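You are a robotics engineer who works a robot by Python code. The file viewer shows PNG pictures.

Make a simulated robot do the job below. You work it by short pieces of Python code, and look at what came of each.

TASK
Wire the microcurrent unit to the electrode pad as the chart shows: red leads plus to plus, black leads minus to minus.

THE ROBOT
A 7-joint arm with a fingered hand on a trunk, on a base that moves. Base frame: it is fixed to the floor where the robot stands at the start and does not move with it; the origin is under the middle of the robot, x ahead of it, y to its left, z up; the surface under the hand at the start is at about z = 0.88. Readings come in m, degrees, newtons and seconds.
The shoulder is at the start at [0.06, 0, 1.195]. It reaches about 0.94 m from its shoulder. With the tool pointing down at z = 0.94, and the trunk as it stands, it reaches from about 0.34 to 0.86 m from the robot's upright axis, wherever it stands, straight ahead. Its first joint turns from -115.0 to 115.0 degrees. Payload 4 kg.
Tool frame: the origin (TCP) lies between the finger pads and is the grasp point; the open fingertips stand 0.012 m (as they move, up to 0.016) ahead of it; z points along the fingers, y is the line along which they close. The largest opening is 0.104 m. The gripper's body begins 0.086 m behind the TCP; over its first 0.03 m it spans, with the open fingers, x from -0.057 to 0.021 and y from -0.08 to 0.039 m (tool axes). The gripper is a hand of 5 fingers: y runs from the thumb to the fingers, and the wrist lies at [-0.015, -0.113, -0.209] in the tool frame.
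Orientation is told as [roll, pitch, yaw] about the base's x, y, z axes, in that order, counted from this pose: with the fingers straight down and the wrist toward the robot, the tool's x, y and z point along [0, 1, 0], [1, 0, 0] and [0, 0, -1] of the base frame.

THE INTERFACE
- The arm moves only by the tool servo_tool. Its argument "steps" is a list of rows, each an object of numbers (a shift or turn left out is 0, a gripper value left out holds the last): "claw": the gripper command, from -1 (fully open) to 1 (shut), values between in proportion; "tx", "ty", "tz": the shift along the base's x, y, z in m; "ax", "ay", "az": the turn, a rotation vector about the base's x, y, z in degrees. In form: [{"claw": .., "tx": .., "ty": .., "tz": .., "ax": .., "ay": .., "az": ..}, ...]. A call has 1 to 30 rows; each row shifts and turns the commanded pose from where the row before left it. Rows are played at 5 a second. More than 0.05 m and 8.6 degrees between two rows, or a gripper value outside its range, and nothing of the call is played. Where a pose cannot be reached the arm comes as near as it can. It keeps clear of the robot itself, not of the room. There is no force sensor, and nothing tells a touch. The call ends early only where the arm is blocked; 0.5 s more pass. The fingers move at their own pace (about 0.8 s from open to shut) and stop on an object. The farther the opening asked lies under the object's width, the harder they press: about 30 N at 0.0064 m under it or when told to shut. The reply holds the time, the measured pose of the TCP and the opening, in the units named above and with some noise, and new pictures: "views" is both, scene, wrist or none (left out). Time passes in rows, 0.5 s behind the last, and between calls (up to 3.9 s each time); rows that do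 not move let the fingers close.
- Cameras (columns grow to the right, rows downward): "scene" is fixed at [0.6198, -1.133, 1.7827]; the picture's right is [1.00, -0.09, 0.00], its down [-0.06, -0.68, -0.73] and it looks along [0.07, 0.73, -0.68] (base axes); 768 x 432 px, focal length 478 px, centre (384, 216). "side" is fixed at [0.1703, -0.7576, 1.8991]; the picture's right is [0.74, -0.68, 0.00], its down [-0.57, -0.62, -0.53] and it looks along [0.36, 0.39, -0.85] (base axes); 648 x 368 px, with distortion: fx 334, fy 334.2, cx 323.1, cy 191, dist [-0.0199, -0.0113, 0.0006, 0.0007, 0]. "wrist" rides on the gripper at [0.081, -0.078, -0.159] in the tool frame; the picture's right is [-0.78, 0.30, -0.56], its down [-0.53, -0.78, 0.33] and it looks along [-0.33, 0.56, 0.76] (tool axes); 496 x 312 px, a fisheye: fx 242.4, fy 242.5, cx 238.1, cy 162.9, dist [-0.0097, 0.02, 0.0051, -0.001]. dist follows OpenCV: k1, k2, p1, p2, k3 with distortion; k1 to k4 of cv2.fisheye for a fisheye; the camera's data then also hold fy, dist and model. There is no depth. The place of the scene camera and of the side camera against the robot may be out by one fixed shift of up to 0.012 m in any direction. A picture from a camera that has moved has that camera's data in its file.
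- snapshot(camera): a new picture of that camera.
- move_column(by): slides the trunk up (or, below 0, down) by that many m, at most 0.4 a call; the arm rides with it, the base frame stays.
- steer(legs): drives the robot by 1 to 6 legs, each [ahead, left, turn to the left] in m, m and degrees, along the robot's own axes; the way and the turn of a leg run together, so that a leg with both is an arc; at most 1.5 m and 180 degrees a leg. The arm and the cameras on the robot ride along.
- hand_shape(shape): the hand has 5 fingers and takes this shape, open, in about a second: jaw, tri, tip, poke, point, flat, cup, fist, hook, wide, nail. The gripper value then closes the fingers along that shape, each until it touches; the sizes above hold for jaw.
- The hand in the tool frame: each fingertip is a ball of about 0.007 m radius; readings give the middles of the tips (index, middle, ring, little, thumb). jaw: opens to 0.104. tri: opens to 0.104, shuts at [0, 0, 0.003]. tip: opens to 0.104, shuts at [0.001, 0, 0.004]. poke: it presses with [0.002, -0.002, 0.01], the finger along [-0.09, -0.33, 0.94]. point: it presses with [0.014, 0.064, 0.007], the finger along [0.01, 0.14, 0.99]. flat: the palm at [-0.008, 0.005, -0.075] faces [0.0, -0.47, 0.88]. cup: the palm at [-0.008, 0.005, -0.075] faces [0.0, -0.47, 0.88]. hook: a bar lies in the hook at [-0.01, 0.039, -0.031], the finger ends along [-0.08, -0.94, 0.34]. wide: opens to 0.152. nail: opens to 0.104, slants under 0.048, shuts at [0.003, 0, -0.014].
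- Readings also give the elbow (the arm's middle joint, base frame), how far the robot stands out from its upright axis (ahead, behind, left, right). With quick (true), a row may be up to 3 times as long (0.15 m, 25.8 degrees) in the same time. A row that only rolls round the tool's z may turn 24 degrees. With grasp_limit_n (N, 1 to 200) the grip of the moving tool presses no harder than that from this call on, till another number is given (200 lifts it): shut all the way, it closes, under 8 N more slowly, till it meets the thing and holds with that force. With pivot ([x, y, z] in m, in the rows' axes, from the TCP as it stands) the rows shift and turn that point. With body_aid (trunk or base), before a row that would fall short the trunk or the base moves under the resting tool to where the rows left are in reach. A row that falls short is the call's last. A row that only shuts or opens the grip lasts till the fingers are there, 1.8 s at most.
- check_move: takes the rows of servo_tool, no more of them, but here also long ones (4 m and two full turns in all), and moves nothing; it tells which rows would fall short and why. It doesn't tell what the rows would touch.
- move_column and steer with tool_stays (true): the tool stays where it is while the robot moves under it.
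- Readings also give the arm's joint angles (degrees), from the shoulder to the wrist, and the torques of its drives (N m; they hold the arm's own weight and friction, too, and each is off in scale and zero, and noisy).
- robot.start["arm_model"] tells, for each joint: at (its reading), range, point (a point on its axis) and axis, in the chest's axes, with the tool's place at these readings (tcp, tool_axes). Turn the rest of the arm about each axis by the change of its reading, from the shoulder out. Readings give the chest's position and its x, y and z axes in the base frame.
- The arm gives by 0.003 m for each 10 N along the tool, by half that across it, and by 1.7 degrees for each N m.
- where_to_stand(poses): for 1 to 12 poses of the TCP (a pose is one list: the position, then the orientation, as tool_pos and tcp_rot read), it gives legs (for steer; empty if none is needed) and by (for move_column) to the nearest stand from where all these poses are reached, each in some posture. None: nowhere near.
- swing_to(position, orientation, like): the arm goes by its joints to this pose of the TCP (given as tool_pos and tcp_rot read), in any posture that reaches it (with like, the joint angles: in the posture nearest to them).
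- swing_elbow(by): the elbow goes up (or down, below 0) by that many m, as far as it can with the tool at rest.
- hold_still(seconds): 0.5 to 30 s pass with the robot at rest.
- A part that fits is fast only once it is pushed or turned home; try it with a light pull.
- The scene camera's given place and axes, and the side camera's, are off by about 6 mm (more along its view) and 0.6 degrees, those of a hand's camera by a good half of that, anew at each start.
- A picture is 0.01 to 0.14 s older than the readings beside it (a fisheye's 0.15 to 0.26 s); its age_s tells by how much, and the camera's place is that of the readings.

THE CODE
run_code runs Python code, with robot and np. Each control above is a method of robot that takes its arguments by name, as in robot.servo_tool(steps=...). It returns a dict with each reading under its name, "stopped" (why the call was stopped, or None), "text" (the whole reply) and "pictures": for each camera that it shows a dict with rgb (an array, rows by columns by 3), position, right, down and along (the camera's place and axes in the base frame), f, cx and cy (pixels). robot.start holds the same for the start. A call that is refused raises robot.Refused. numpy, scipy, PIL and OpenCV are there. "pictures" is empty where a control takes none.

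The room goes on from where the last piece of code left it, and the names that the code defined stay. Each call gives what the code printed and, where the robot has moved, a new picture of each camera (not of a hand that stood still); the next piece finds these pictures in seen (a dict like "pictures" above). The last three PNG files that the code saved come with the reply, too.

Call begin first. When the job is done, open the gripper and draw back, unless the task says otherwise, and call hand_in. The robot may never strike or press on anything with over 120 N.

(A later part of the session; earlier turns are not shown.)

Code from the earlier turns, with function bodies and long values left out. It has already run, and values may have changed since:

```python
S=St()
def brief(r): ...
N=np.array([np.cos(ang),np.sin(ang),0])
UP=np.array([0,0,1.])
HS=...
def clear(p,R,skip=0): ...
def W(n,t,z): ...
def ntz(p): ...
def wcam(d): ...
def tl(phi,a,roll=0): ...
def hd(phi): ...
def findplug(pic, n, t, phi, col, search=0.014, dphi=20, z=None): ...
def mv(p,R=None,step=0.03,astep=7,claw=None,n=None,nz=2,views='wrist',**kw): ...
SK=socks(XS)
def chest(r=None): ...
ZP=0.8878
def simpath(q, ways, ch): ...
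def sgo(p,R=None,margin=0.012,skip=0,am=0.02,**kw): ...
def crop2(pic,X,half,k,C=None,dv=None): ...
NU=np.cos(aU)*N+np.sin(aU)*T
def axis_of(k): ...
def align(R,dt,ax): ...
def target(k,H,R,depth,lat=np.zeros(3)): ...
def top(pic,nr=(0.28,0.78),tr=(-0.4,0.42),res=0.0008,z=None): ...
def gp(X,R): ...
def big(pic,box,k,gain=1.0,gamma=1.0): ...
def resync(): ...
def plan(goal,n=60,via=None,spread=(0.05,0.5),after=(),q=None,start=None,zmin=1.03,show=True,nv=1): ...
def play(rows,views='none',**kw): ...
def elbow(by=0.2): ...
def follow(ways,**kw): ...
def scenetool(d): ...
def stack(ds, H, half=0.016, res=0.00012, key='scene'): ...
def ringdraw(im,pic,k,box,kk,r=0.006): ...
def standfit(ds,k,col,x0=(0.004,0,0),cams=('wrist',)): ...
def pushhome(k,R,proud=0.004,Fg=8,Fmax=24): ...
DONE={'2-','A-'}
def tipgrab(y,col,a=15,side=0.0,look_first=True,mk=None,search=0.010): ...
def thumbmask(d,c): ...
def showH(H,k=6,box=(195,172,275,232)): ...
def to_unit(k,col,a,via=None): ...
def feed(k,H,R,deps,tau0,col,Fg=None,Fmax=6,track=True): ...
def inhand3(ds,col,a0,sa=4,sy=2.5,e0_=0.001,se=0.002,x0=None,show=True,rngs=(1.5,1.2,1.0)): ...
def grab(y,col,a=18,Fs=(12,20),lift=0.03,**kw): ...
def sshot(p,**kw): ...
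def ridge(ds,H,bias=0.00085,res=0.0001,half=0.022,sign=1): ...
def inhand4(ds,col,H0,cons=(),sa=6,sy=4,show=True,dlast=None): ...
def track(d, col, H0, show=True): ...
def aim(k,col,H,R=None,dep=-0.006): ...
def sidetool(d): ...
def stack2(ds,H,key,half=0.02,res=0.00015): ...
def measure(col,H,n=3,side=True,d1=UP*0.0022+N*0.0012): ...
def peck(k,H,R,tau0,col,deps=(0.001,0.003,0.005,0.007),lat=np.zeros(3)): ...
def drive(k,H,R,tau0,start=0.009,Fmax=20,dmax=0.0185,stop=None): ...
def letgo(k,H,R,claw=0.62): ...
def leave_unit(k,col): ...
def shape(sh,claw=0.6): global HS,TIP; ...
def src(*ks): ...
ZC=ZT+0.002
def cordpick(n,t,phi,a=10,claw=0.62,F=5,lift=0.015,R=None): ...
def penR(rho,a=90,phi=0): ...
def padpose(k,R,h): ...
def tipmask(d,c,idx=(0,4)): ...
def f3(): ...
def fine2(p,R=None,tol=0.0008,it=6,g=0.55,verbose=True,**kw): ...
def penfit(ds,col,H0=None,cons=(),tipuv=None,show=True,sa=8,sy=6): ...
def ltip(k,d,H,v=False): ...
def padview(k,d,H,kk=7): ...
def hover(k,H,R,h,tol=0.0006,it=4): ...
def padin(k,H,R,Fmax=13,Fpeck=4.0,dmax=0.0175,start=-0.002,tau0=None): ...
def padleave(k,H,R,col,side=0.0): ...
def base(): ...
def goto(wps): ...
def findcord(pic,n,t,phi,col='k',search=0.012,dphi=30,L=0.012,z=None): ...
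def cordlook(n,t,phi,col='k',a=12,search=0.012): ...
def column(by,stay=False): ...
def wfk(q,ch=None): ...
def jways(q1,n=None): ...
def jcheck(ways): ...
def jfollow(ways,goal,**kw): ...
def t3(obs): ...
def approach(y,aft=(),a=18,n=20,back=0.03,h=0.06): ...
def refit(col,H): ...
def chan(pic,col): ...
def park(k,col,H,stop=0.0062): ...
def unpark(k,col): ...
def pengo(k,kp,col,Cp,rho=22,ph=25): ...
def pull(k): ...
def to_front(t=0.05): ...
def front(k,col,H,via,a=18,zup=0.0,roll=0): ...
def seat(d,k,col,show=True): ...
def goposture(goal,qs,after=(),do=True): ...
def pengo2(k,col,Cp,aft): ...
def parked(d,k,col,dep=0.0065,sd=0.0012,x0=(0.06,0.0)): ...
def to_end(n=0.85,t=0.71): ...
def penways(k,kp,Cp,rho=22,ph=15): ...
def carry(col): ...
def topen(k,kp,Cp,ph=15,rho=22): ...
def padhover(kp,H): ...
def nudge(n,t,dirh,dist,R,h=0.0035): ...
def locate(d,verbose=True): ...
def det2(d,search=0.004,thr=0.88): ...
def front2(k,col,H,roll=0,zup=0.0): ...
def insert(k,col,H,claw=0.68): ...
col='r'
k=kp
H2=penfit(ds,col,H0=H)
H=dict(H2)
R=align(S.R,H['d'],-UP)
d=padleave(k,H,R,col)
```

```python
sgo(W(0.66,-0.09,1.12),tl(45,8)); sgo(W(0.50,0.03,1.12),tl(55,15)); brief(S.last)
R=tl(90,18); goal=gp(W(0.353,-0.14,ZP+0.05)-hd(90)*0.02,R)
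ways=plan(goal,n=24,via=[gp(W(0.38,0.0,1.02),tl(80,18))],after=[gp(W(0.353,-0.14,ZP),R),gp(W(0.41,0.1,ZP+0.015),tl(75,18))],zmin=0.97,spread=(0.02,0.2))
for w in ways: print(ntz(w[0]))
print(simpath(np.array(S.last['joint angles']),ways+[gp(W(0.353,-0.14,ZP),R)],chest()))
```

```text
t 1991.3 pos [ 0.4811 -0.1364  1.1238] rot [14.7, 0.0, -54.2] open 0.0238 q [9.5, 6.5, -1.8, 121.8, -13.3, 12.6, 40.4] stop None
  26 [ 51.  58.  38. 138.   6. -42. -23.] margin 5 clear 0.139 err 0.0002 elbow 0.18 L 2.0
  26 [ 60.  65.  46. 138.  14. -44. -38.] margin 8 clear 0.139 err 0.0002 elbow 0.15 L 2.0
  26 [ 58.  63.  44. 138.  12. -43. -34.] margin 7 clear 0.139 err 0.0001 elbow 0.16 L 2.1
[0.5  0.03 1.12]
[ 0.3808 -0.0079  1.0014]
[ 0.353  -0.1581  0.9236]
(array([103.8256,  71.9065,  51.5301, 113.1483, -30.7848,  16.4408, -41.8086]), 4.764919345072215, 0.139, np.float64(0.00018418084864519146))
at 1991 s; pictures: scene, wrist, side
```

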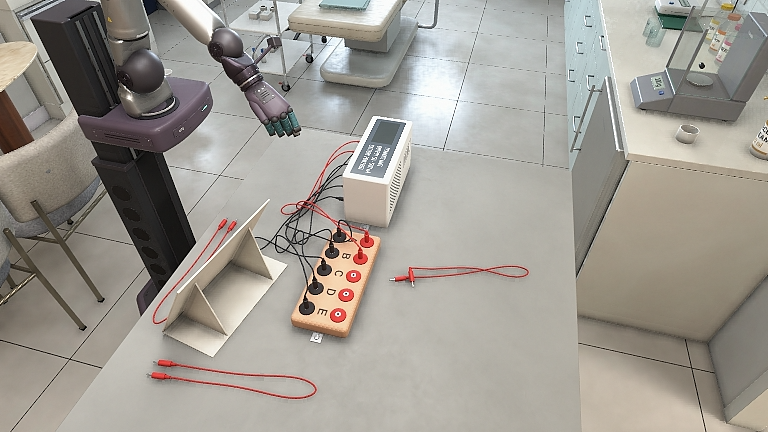

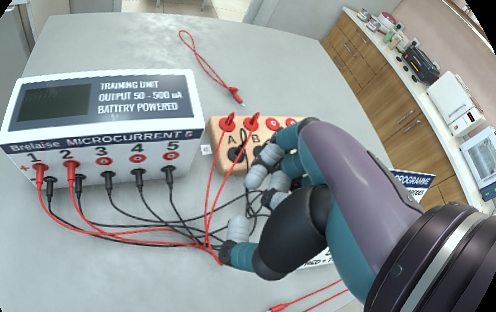

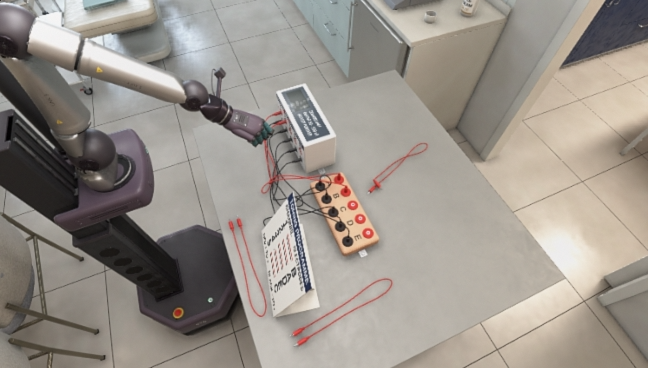

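```python
print(S.last['stands out'] if 'stands out' in S.last else [k_ for k_ in S.last.keys()])
goto([(-0.085,0.05,0)]); brief(S.last); print(ntz(S.p))
ways=plan(goal,n=24,via=[gp(W(0.38,0.0,1.02),tl(80,18))],after=[gp(W(0.353,-0.14,ZP),R),gp(W(0.41,0.1,ZP+0.015),tl(75,18))],zmin=0.97,spread=(0.02,0.2))
print(simpath(np.array(S.last['joint angles']),ways+[gp(W(0.353,-0.14,ZP),R)],chest()))
```

```text
[0.552, 0.276, 0.276, 0.276]
steer None [-0.084  0.052 -0.1  ]
t 1993.3 pos [ 0.3871 -0.1537  1.1249] rot [14.9, 0.0, -54.0] open 0.0238 q [10.0, 6.5, -1.5, 121.9, -12.5, 12.4, 39.7] stop None
[ 0.4161 -0.0171  1.1249]
  42 [ 35.  57.  38. 125.  20. -36. -23.] margin 23 clear 0.139 err 0.0001 elbow 0.19 L 1.8
  42 [ 34.  57.  37. 125.  20. -36. -21.] margin 23 clear 0.139 err 0.0001 elbow 0.19 L 2.0
  42 [ 44.  65.  48. 125.  27. -41. -39.] margin 26 clear 0.139 err 0.0001 elbow 0.15 L 1.8
(array([ 85.016 ,  68.3062,  46.9154, 110.9527, -18.8984,   6.8742, -39.7456]), 22.55701916003133, 0.139, np.float64(0.00014741282064781728))
at 1993 s; pictures: scene, wrist, side
```

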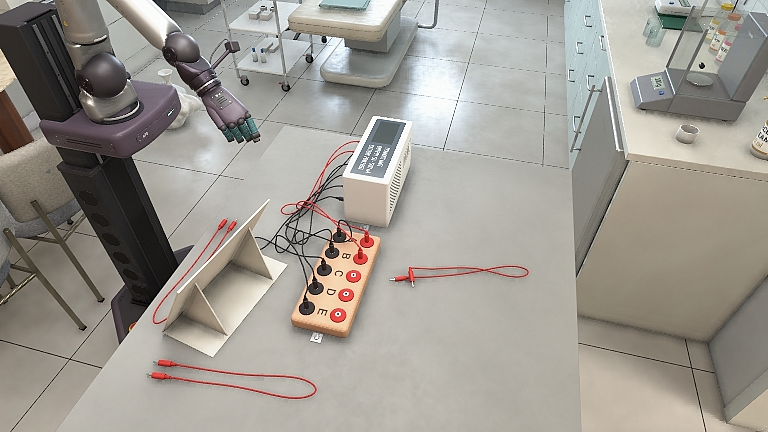

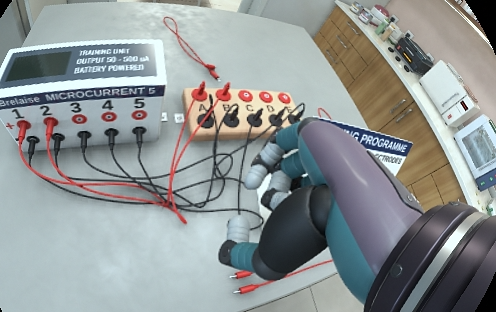

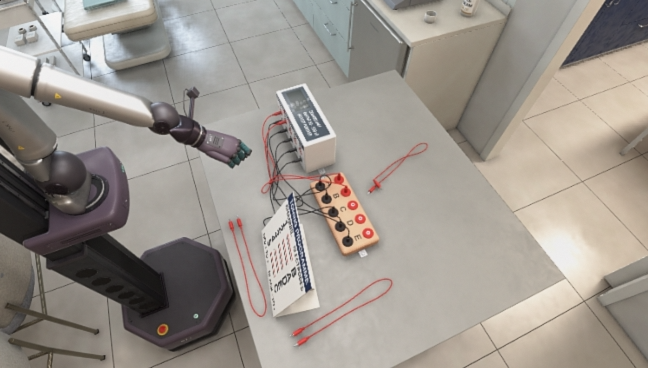

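```python
follow(ways,claw=0.62); d=mv(S.p)
y,sc=findcord(wcam(d),0.353,-0.138,90,'r',0.010); print(y,sc, clear(S.p,S.R))
top(wcam(d),(0.28,0.44),(-0.2,-0.04),0.0003,z=ZC).save('a.png')
```

```text
t 1998.3 pos [ 0.2837 -0.2686  0.9212] rot [18.0, -0.1, -19.4] open 0.0199 q [88.0, 61.9, 50.9, 110.2, -12.6, 13.9, -42.3] stop None
[ 0.3526 -0.138  87.    ] 92 {'table': 0.047, 'unit': 0.278, 'pad': 0.22, 'chart': 0.041, 'chartback': 0.052}
at 1999 s; pictures: scene, wrist, side, a.png
```

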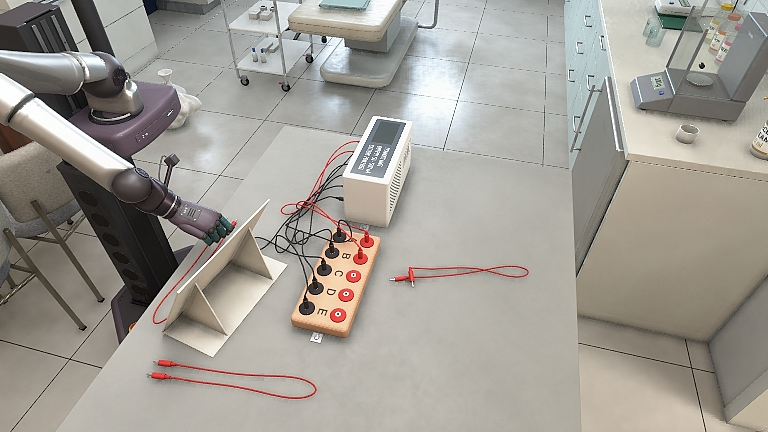

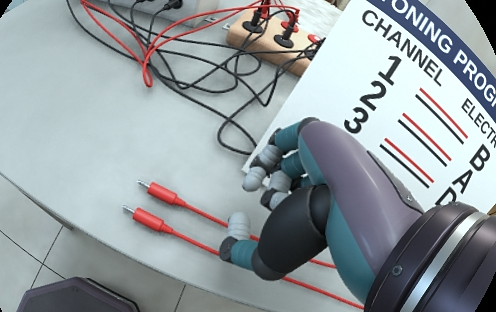

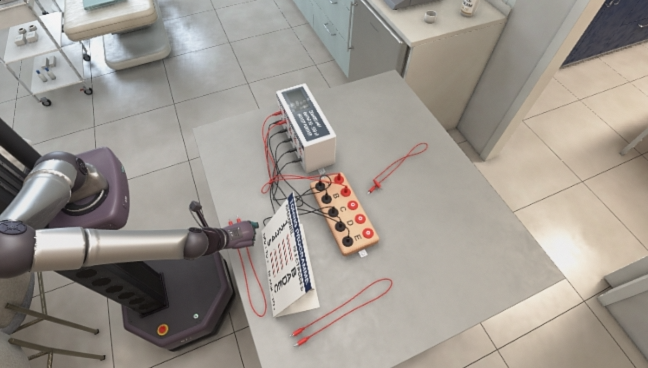

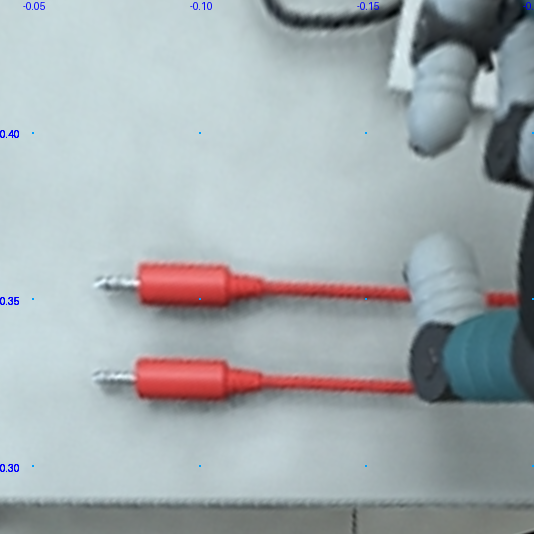

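```python
d=cordpick(y[0],y[1],y[2],18,claw=0.66,lift=0.02)
```

```text
down z/F 2.4/0.4 2.0/0.3 2.1/-1.3 1.2/-0.6 0.3/-0.2 0.3/0.6 0.1/3.6 err [-0.5  0.3  0.1]
open 0.0000 idx [0.0042, 0.0022, -0.0135] thb [0.0036, -0.0117, -0.0162]
open 0.0000 idx [0.0042, 0.0022, -0.0135] thb [0.0028, -0.0121, -0.0147]
at 2011 s; pictures: scene, wrist, side, a.png
```

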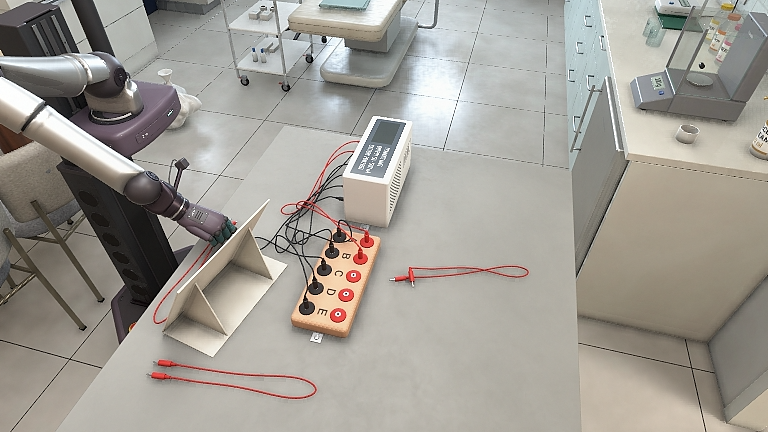

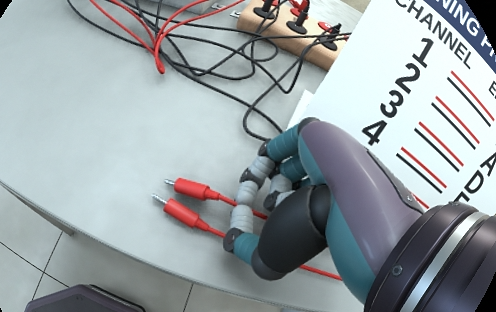

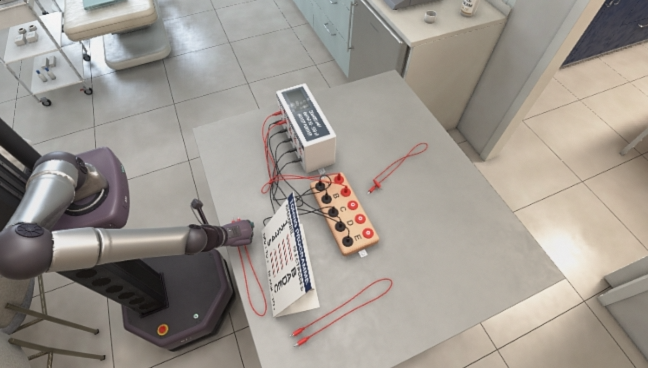

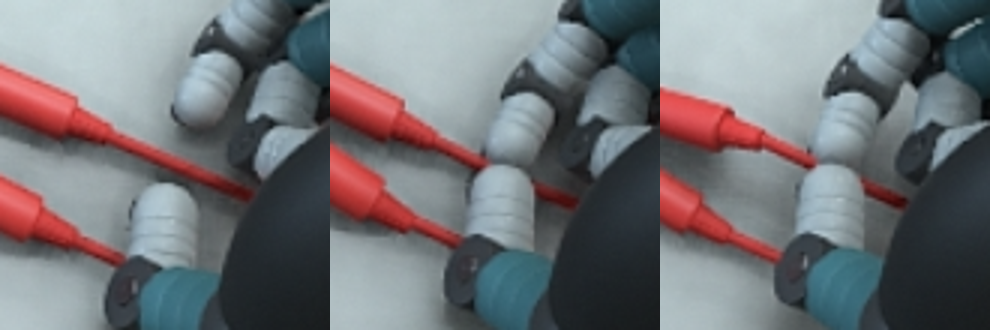

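```python
sgo(*gp(W(0.365,-0.04,ZP+0.022),tl(86,18)),margin=0.003,step=0.015)
d=sgo(*gp(W(0.39,0.10,ZP+0.022),tl(76,18)),margin=0.003,step=0.015,views='wrist',nz=1); brief(S.last)
```

```text
t 2016.1 pos [ 0.4045 -0.0325  0.8954] rot [18.1, 0.2, -33.2] open 0.0 q [38.8, 56.9, 40.8, 128.5, 20.3, -37.5, -25.2] stop None
at 2016 s; pictures: scene, wrist, side
```

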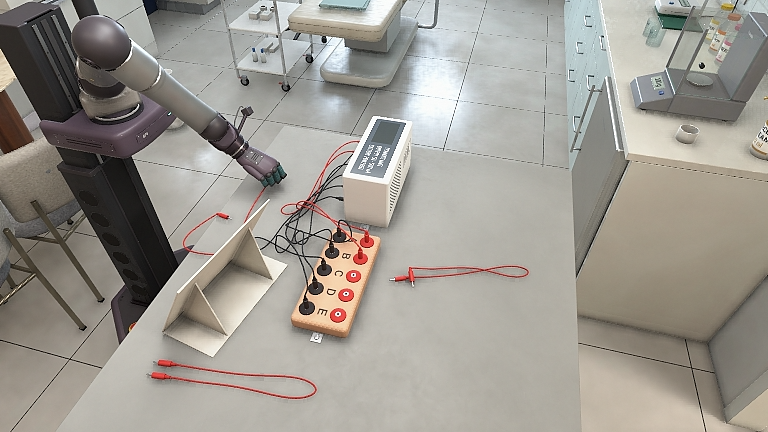

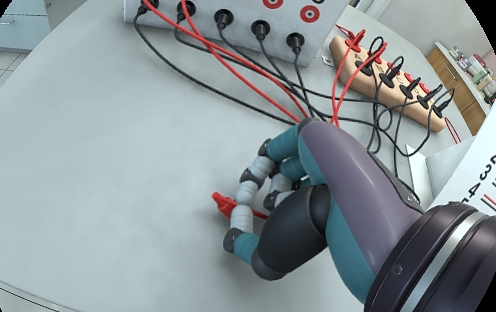

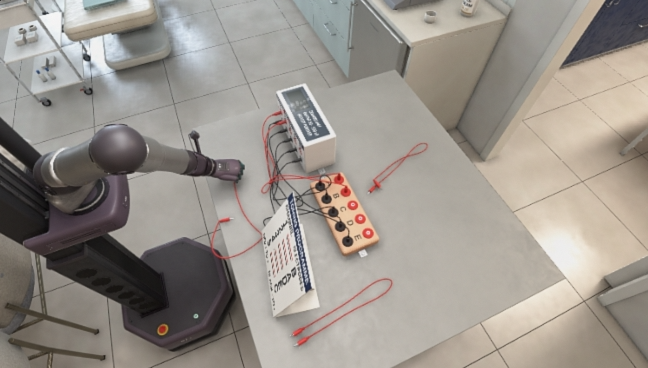

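```python
top(seen['scene'],(0.15,0.55),(-0.35,0.25),0.0007).save('a.png')
top(seen['side'],(0.15,0.55),(-0.35,0.25),0.0007).save('b.png')
big(seen['wrist'],(180,160,300,260),6,1.1,0.8).save('c.png')
```

```text
at 2016 s; pictures: a.png, b.png, c.png
```

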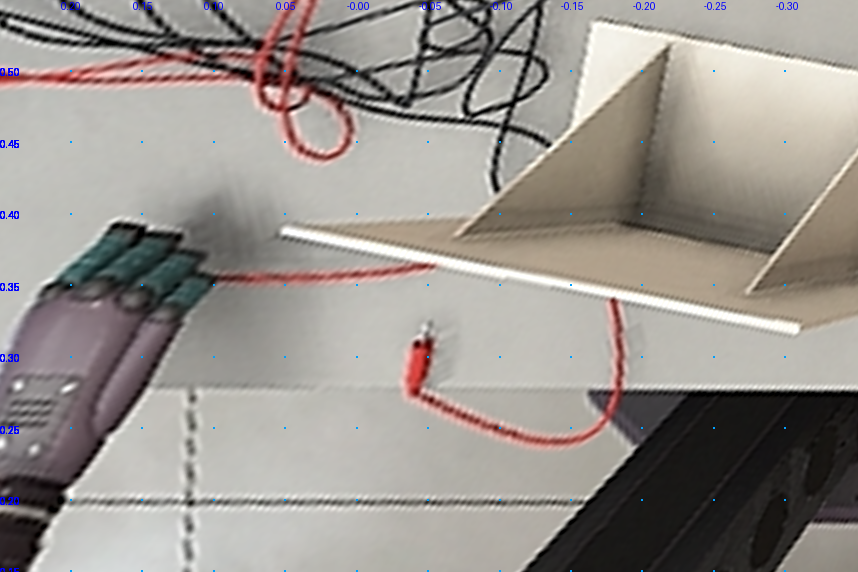

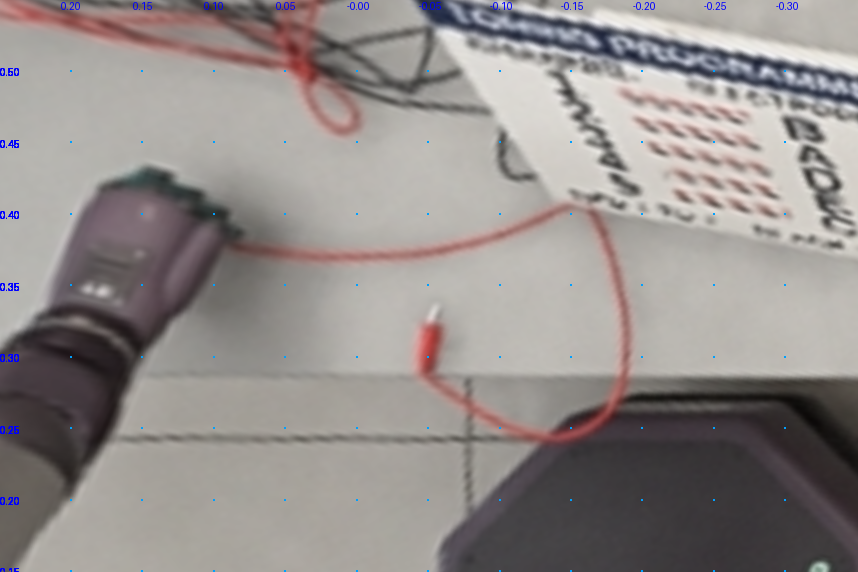

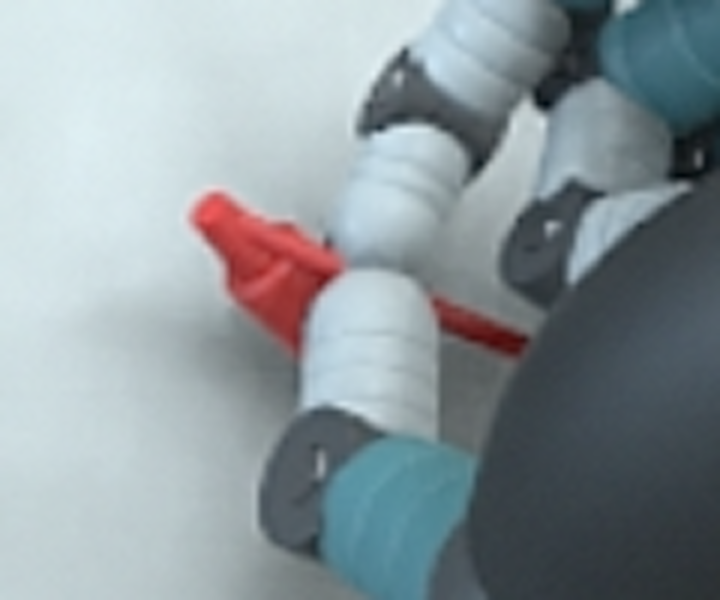

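```python
X0=W(0.39,0.10,ZP); dv=hd(25); R=S.R
mv(gp(X0+dv*0.045+UP*0.062,R)[0],step=0.01,nz=3,views='none')
for a_,h_ in ((0.040,0.046),(0.025,0.034),(0.008,0.015),(0.002,0.005)):
    d=mv(gp(X0+dv*a_+UP*h_,R)[0],step=0.008,nz=0)
d=mv(S.p,nz=1)
top(robot.snapshot(camera='side')['pictures']['side'],(0.15,0.55),(-0.35,0.25),0.0007).save('b.png')
```

```text
at 2028 s; pictures: scene, wrist, side, b.png
```

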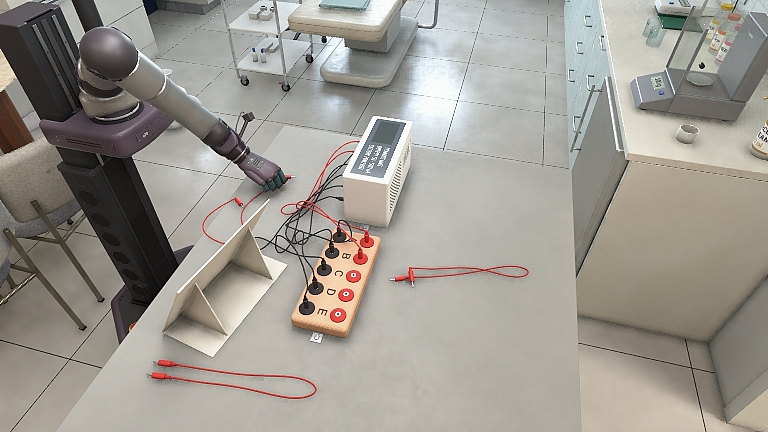

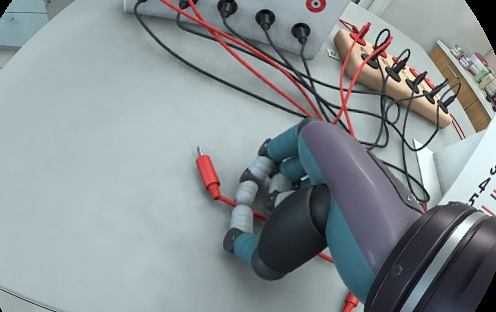

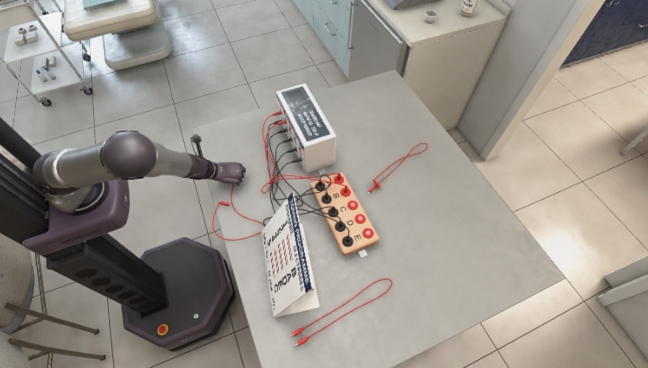

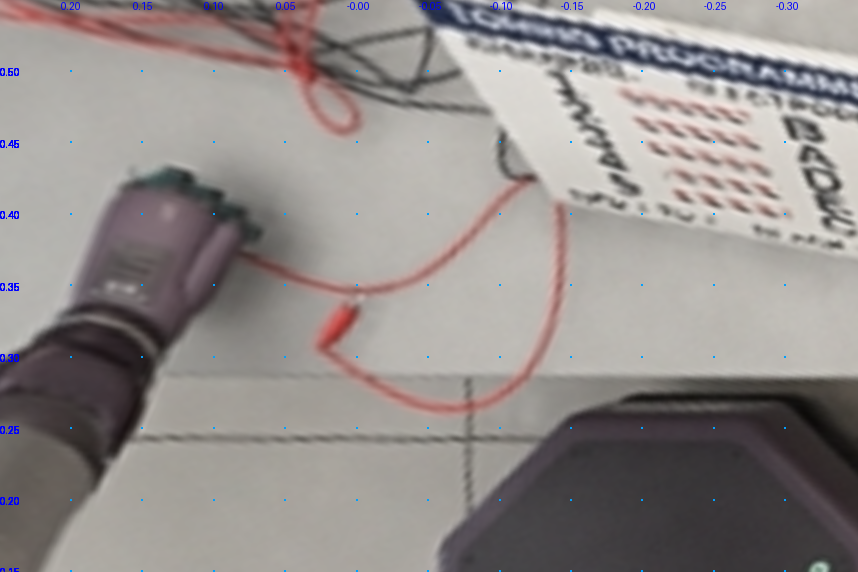

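```python
play([dict(claw=0.58)],grasp_limit_n=200); mv(S.p+UP*0.03,step=0.01,nz=0,views='none'); d=mv(S.p+UP*0.03-N*0.01,step=0.015)
y,sc,nn,e=findplug(wcam(d),0.42,0.135,30,'r',search=0.03,dphi=30); print(y,sc,nn,e)
top(wcam(d),(0.26,0.52),(-0.1,0.25),0.0005).save('a.png')
```

```text
[ 0.4114  0.1339 23.7897] 0.96 36 0.19
at 2037 s; pictures: scene, wrist, side, a.png
```

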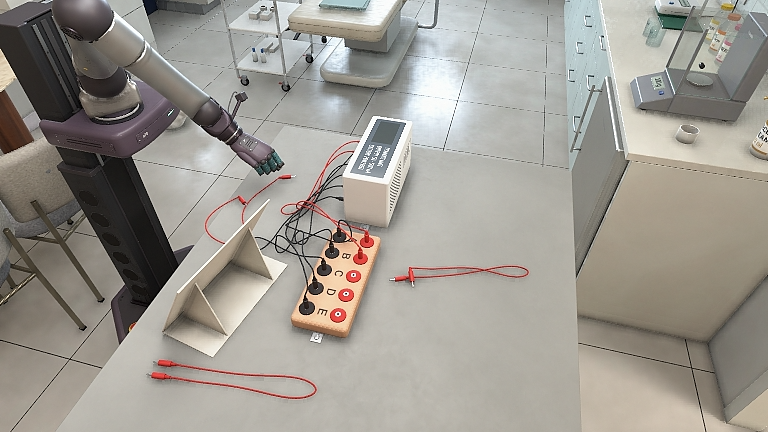

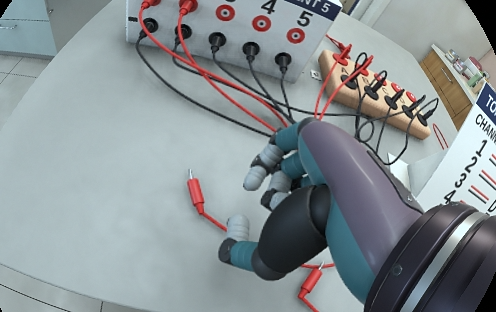

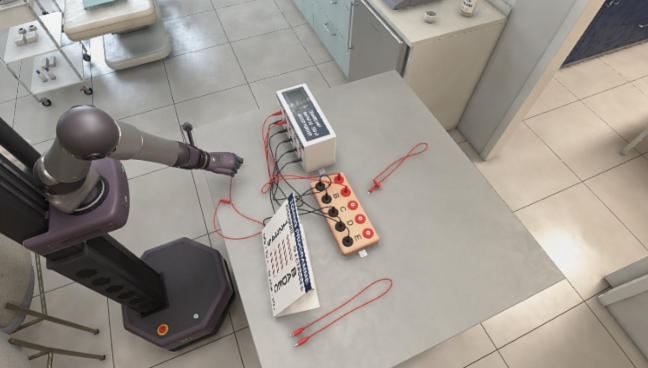

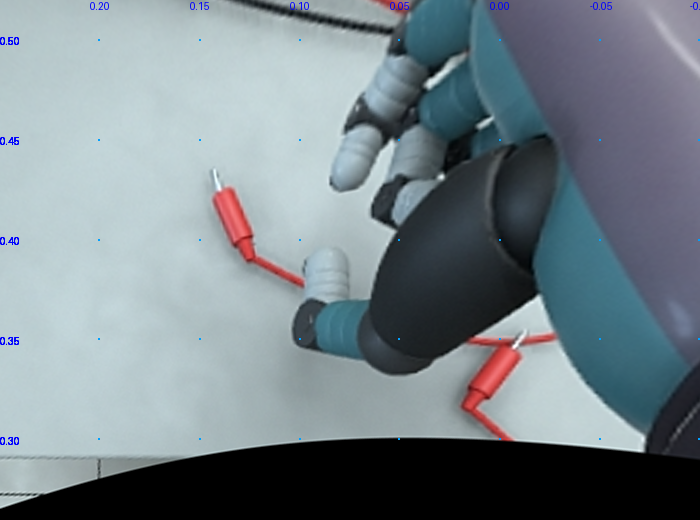

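```python
sgo(*gp(W(0.36,0.12,1.02),tl(45,18)),margin=0.003); goto([(-0.005,0.097,0)]); brief(S.last)
k='3+'; aft=[gp(SK[k]-N*0.10+UP*0.05,tl(8,18)),gp(SK[k]-N*0.015,tl(0,18))]
approach(y,aft,back=0.04,h=0.07); d,H=grab(y,col,search=0.02); brief(S.last)
```

```text
steer None [-0.008  0.102 -0.2  ]
t 2043.3 pos [0.4708 0.0087 1.0058] rot [18.1, -0.3, -64.3] open 0.0214 q [25.2, 30.5, 50.2, 135.3, 72.7, -47.8, -18.1] stop None
{'table': 0.003, 'unit': 0.197, 'pad': 0.237, 'chart': 0.235, 'chartback': 0.284}
  44 [  7.  61.  41.  85.  97. -76. -19.] margin 10 clear 0.094 err 0.0000 elbow 0.17 L 0.8
  43 [  7.  61.  41.  85.  97. -76. -19.] margin 10 clear 0.094 err 0.0000 elbow 0.17 L 0.9
  43 [  8.  61.  41.  85.  96. -76. -18.] margin 10 clear 0.094 err 0.0000 elbow 0.17 L 0.9
t 2044.7 pos [ 0.3952 -0.0114  0.9433] rot [18.2, 0.2, -85.4] open 0.0214 q [17.5, 43.8, 43.3, 141.8, 70.7, -65.2, 10.5] stop None
plug [ 0.4118  0.134  23.6644] 0.97 36 0.22
down z/F 3.1/-0.2 1.2/0.1 0.8/0.5 0.4/3.8 err [-0.5 -1.   0.4]
open 0.0072 idx [0.0044, 0.0086, -0.0136] thb [0.0028, -0.0132, -0.0155] z 0.2
open 0.0047 idx [0.0046, 0.0078, -0.0136] thb [0.0033, -0.0123, -0.0146]
inhand s 0.4 y 0.2 e 2.0 a 19.5 yaw -2.1 n 26 rms 0.20 tip [28.9 -3.2 -3.1] open 0.0047
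t 2057.3 pos [ 0.4344 -0.0116  0.9062] rot [18.2, 0.3, -85.4] open 0.0047 q [14.1, 53.0, 39.4, 133.3, 66.9, -67.0, 9.8] stop None
at 2057 s; pictures: scene, wrist, side, a.png
```

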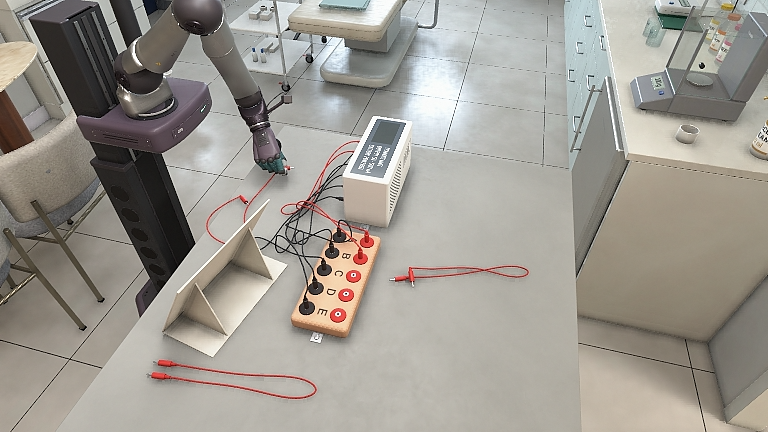

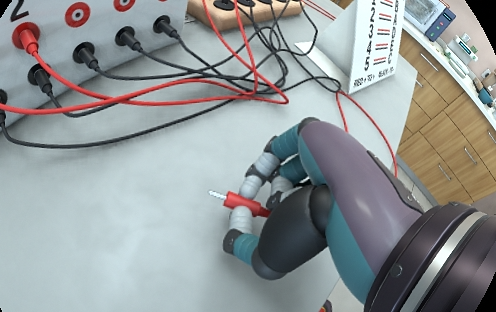

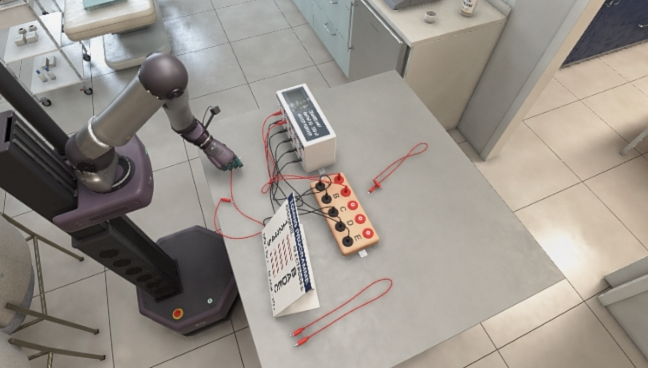

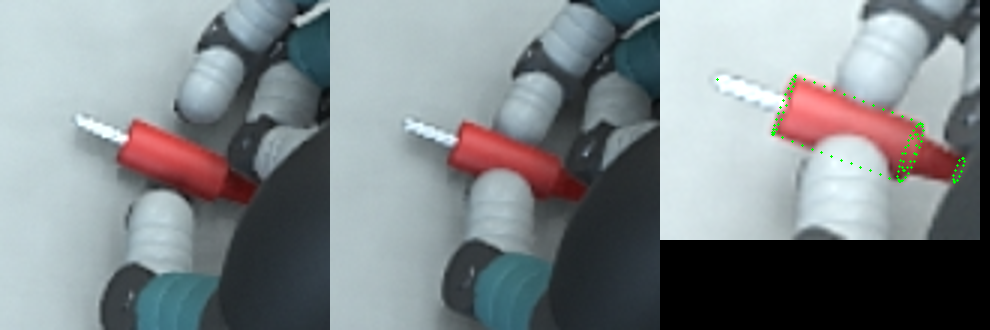

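```python
sgo(*gp(W(0.45,0.14,0.98),tl(18,18)),margin=0.003,step=0.02); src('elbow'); elbow(0.12)
H=front2(k,col,H,roll=0)
```

```text
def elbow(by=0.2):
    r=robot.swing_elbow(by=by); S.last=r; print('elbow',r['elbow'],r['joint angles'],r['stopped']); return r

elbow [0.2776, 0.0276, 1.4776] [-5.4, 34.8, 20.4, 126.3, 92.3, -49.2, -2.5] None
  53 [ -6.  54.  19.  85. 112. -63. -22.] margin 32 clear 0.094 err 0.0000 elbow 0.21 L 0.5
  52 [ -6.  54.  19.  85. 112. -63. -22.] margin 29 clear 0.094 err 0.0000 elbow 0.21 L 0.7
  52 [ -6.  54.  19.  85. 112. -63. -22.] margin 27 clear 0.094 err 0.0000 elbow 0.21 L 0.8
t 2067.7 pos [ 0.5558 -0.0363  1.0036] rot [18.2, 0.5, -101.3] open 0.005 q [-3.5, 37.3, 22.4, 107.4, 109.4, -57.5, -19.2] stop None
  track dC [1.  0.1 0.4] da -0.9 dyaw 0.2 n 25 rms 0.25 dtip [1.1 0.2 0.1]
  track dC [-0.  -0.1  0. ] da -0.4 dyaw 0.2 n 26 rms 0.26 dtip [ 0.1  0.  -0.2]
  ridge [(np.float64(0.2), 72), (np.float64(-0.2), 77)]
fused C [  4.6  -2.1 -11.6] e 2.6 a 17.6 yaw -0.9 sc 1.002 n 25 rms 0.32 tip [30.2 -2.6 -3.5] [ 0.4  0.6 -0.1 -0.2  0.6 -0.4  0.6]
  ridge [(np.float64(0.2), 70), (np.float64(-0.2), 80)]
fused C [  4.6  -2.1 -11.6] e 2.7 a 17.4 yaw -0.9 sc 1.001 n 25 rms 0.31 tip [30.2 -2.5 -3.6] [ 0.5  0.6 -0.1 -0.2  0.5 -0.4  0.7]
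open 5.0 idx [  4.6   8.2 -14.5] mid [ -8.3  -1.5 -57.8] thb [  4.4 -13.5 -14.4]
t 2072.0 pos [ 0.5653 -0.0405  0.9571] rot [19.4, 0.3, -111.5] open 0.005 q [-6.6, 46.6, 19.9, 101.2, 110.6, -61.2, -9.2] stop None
at 2072 s; pictures: scene, wrist, side, b.png
```

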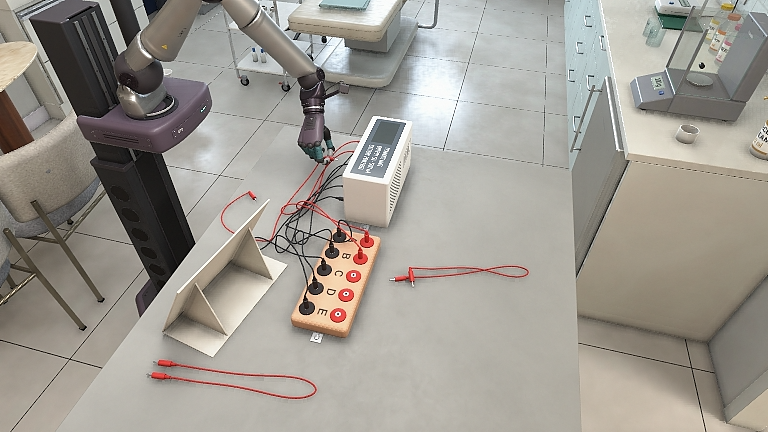

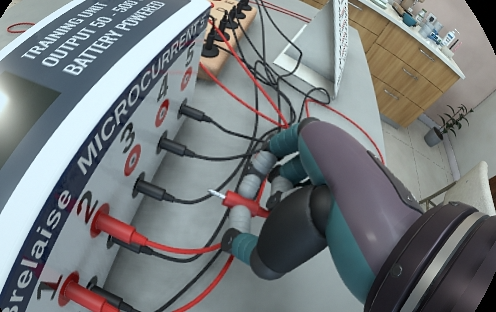

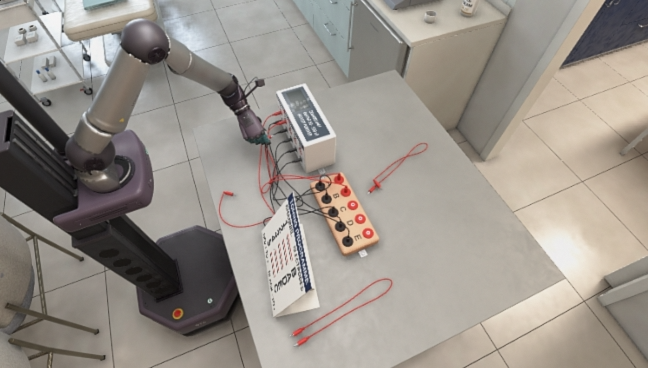

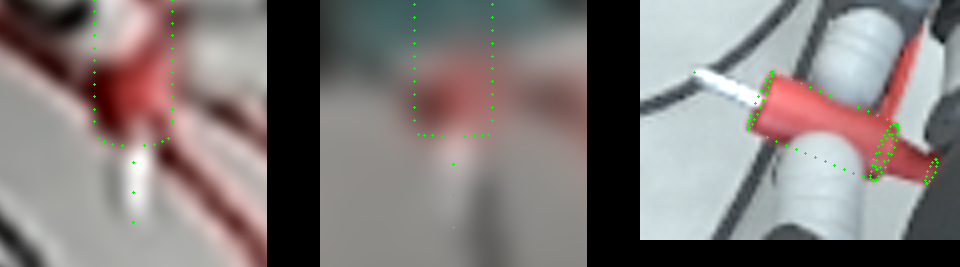

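```python
def plugclear(p,R,ks=None):
    Pp=p+HS[:,:3]@R.T; o={}
    for kk in (ks or DONE):
        ax=axis_of(kk); v=Pp-SK[kk]; s=np.clip(-(v@ax),0,0.037); o[kk]=round(float((np.linalg.norm(v+np.outer(s,ax),axis=1)-HS[:,3]-0.006).min()),3)
    return dict(sorted(o.items(),key=lambda kv:kv[1])[:3])
Rr=align(S.R,H['d'],NU); pc=plugclear(target(k,H,Rr,0.016),Rr); print(pc)
if min(pc.values())>0.003: print(insert(k,col,H))
```

```text
{'2+': 0.006, '3-': 0.036, '2-': 0.042}
  clear {'table': 0.086, 'unit': 0.009, 'pad': 0.168, 'chart': 0.284, 'chartback': 0.32}
  track dC [ 0.  -0.1  0. ] da 0.1 dyaw -0.1 n 27 rms 0.22 dtip [ 0.  -0.1  0.1]
aim [-3.7 -0.3 -0.8]
[ 0.7 -0.2  1.8]/-0.4 [ 2.2 -0.5  1.2]/-0.3 [4.1 0.2 0.6]/2.3 [ 6.2 -1.7  1.1]/0.4 open 4.1 idx [  5.7   7.8 -13. ] mid [ -8.   -2.1 -58.7] thb [  4.4 -11.4 -15.5]
drive 6.8/2.2 8.0/2.2 8.8/4.7 11.1/6.0 12.3/8.4 14.6/6.9 17.0/7.5 17.1/9.6 17.5/13.8 open 0.0041
seat 3+ [-0.4  0.1  0.5] 30 0.25
True
at 2097 s; pictures: scene, wrist, side, b.png, a.png
```

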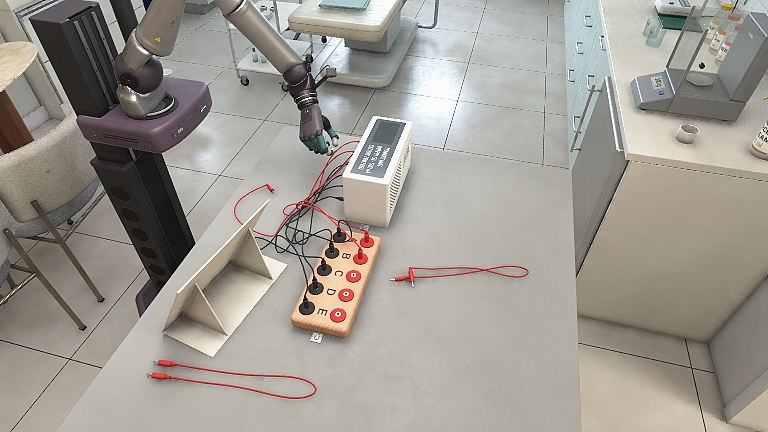

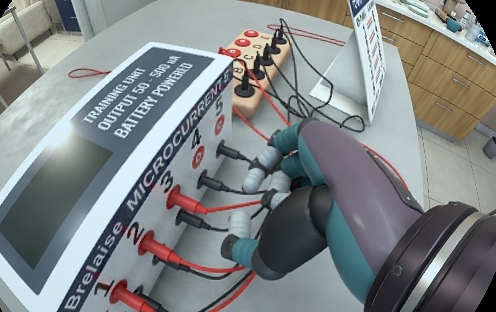

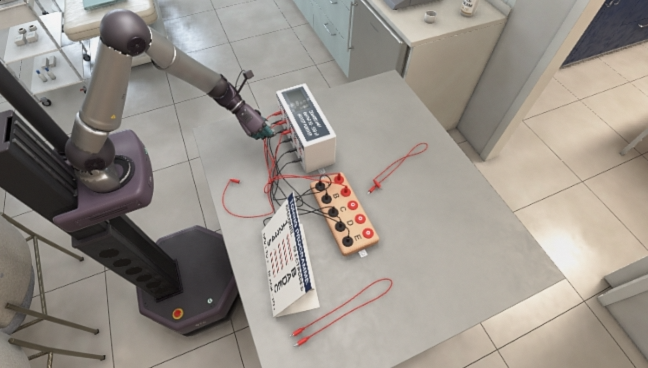

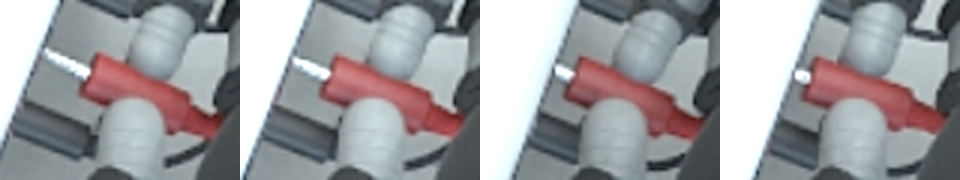

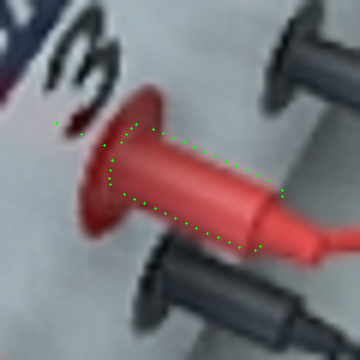

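```python
top(seen['side'],(0.25,0.6),(-0.2,0.25),0.0006).save('b.png')
y,sc,nn,e=findplug(seen['side'],0.385,0.07,-35,'r',search=0.03,dphi=30); print(y,sc,nn,e)
y2,sc,nn,e=findplug(seen['scene'],0.385,0.07,-35,'r',search=0.03,dphi=30); print(y2,sc,nn,e)
```

```text
[  0.384    0.0909 -38.8612] 0.88 36 0.15
[  0.3717   0.0978 -38.4263] 0.88 36 0.41
at 2097 s; pictures: b.png
```

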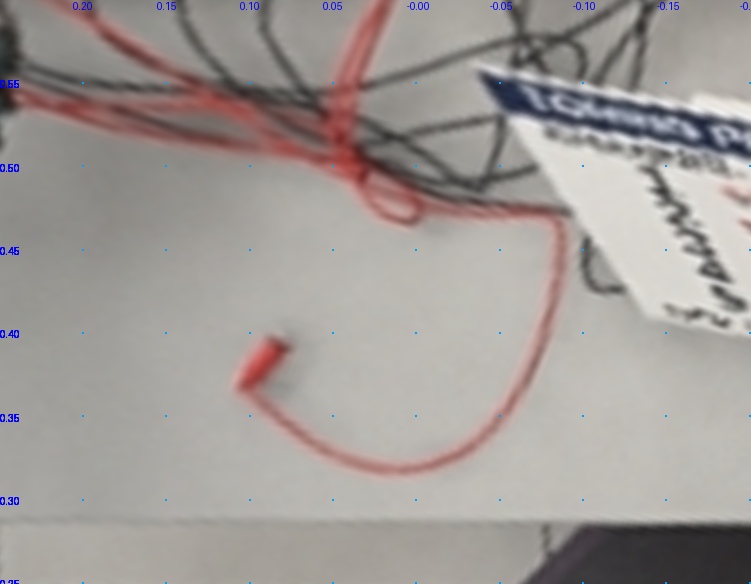

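```python
y=np.array([0.381,0.092,-38.]); k='5+'
sgo(S.p+UP*0.02-N*0.04,margin=0.003)
aft=[gp(SK[k]-N*0.10+UP*0.05,tl(8,18)),gp(SK[k]-N*0.015,tl(0,18))]
approach(y,aft,back=0.04,h=0.07)
d=mv(S.p); y,sc,nn,e=findplug(wcam(d),*y,'r',search=0.025,dphi=25); print(y,sc,nn,e); brief(S.last)
crop2(wcam(d),W(y[0],y[1],ZP),50,5,W(y[0],y[1],ZP),hd(y[2])).save('a.png')
```

```text
{'table': 0.003, 'unit': 0.161, 'pad': 0.27, 'chart': 0.21, 'chartback': 0.266}
  48 [  4.  51.  16.  91. 108. -54. -26.] margin 31 clear 0.094 err 0.0000 elbow 0.22 L 1.6
  48 [  4.  51.  16.  91. 108. -54. -26.] margin 26 clear 0.094 err 0.0000 elbow 0.22 L 1.6
  48 [  5.  51.  17.  91. 107. -54. -26.] margin 31 clear 0.094 err 0.0000 elbow 0.22 L 1.6
t 2105.2 pos [ 0.3692 -0.0054  0.9425] rot [18.1, 0.1, -147.2] open 0.0164 q [-8.1, 41.2, 22.3, 121.1, 132.2, -64.2, 22.1] stop None
[  0.4033   0.0921 -41.3813] 0.93 36 0.14
t 2105.9 pos [ 0.3694 -0.0056  0.9425] rot [18.1, 0.1, -147.2] open 0.0164 q [-8.1, 41.2, 22.3, 121.1, 132.2, -64.2, 22.0] stop None
at 2106 s; pictures: scene, wrist, side, a.png
```

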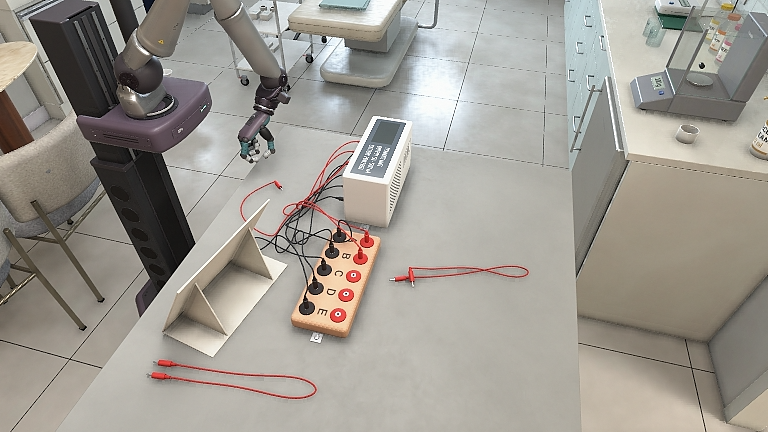

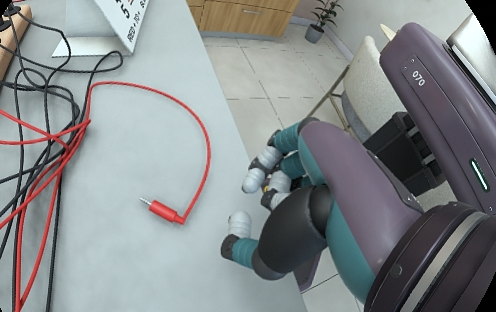

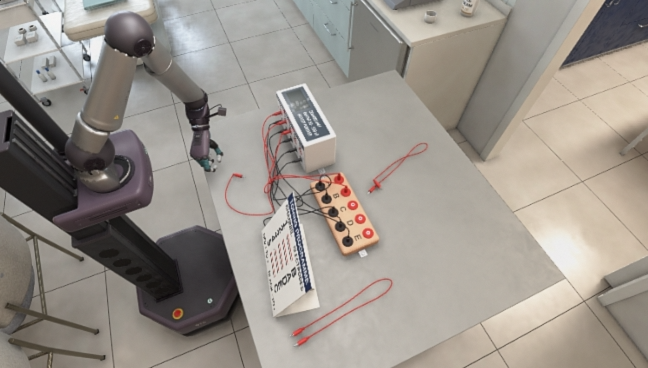

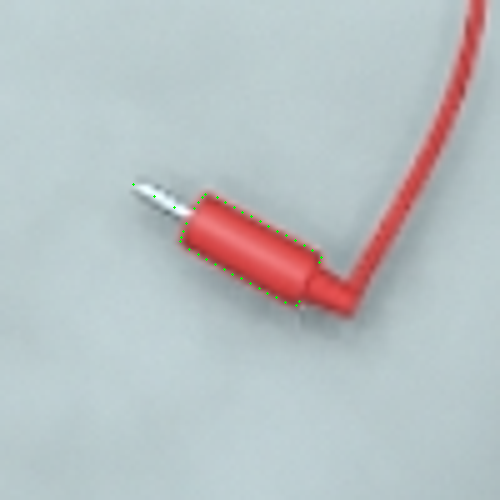

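```python
for i in range(3):
    d=mv(S.p,nz=3); y,sc,nn,e=findplug(wcam(d),*y,'r',search=0.02,dphi=15); print(S.last['time'] if 'time' in S.last else '',y,sc)
```

```text
2110.9 [  0.4123   0.1025 -41.6791] 0.93
2112.0 [  0.4142   0.1049 -41.8063] 0.93
2113.1 [  0.416    0.1073 -41.5816] 0.93
at 2113 s; pictures: scene, wrist, side
```

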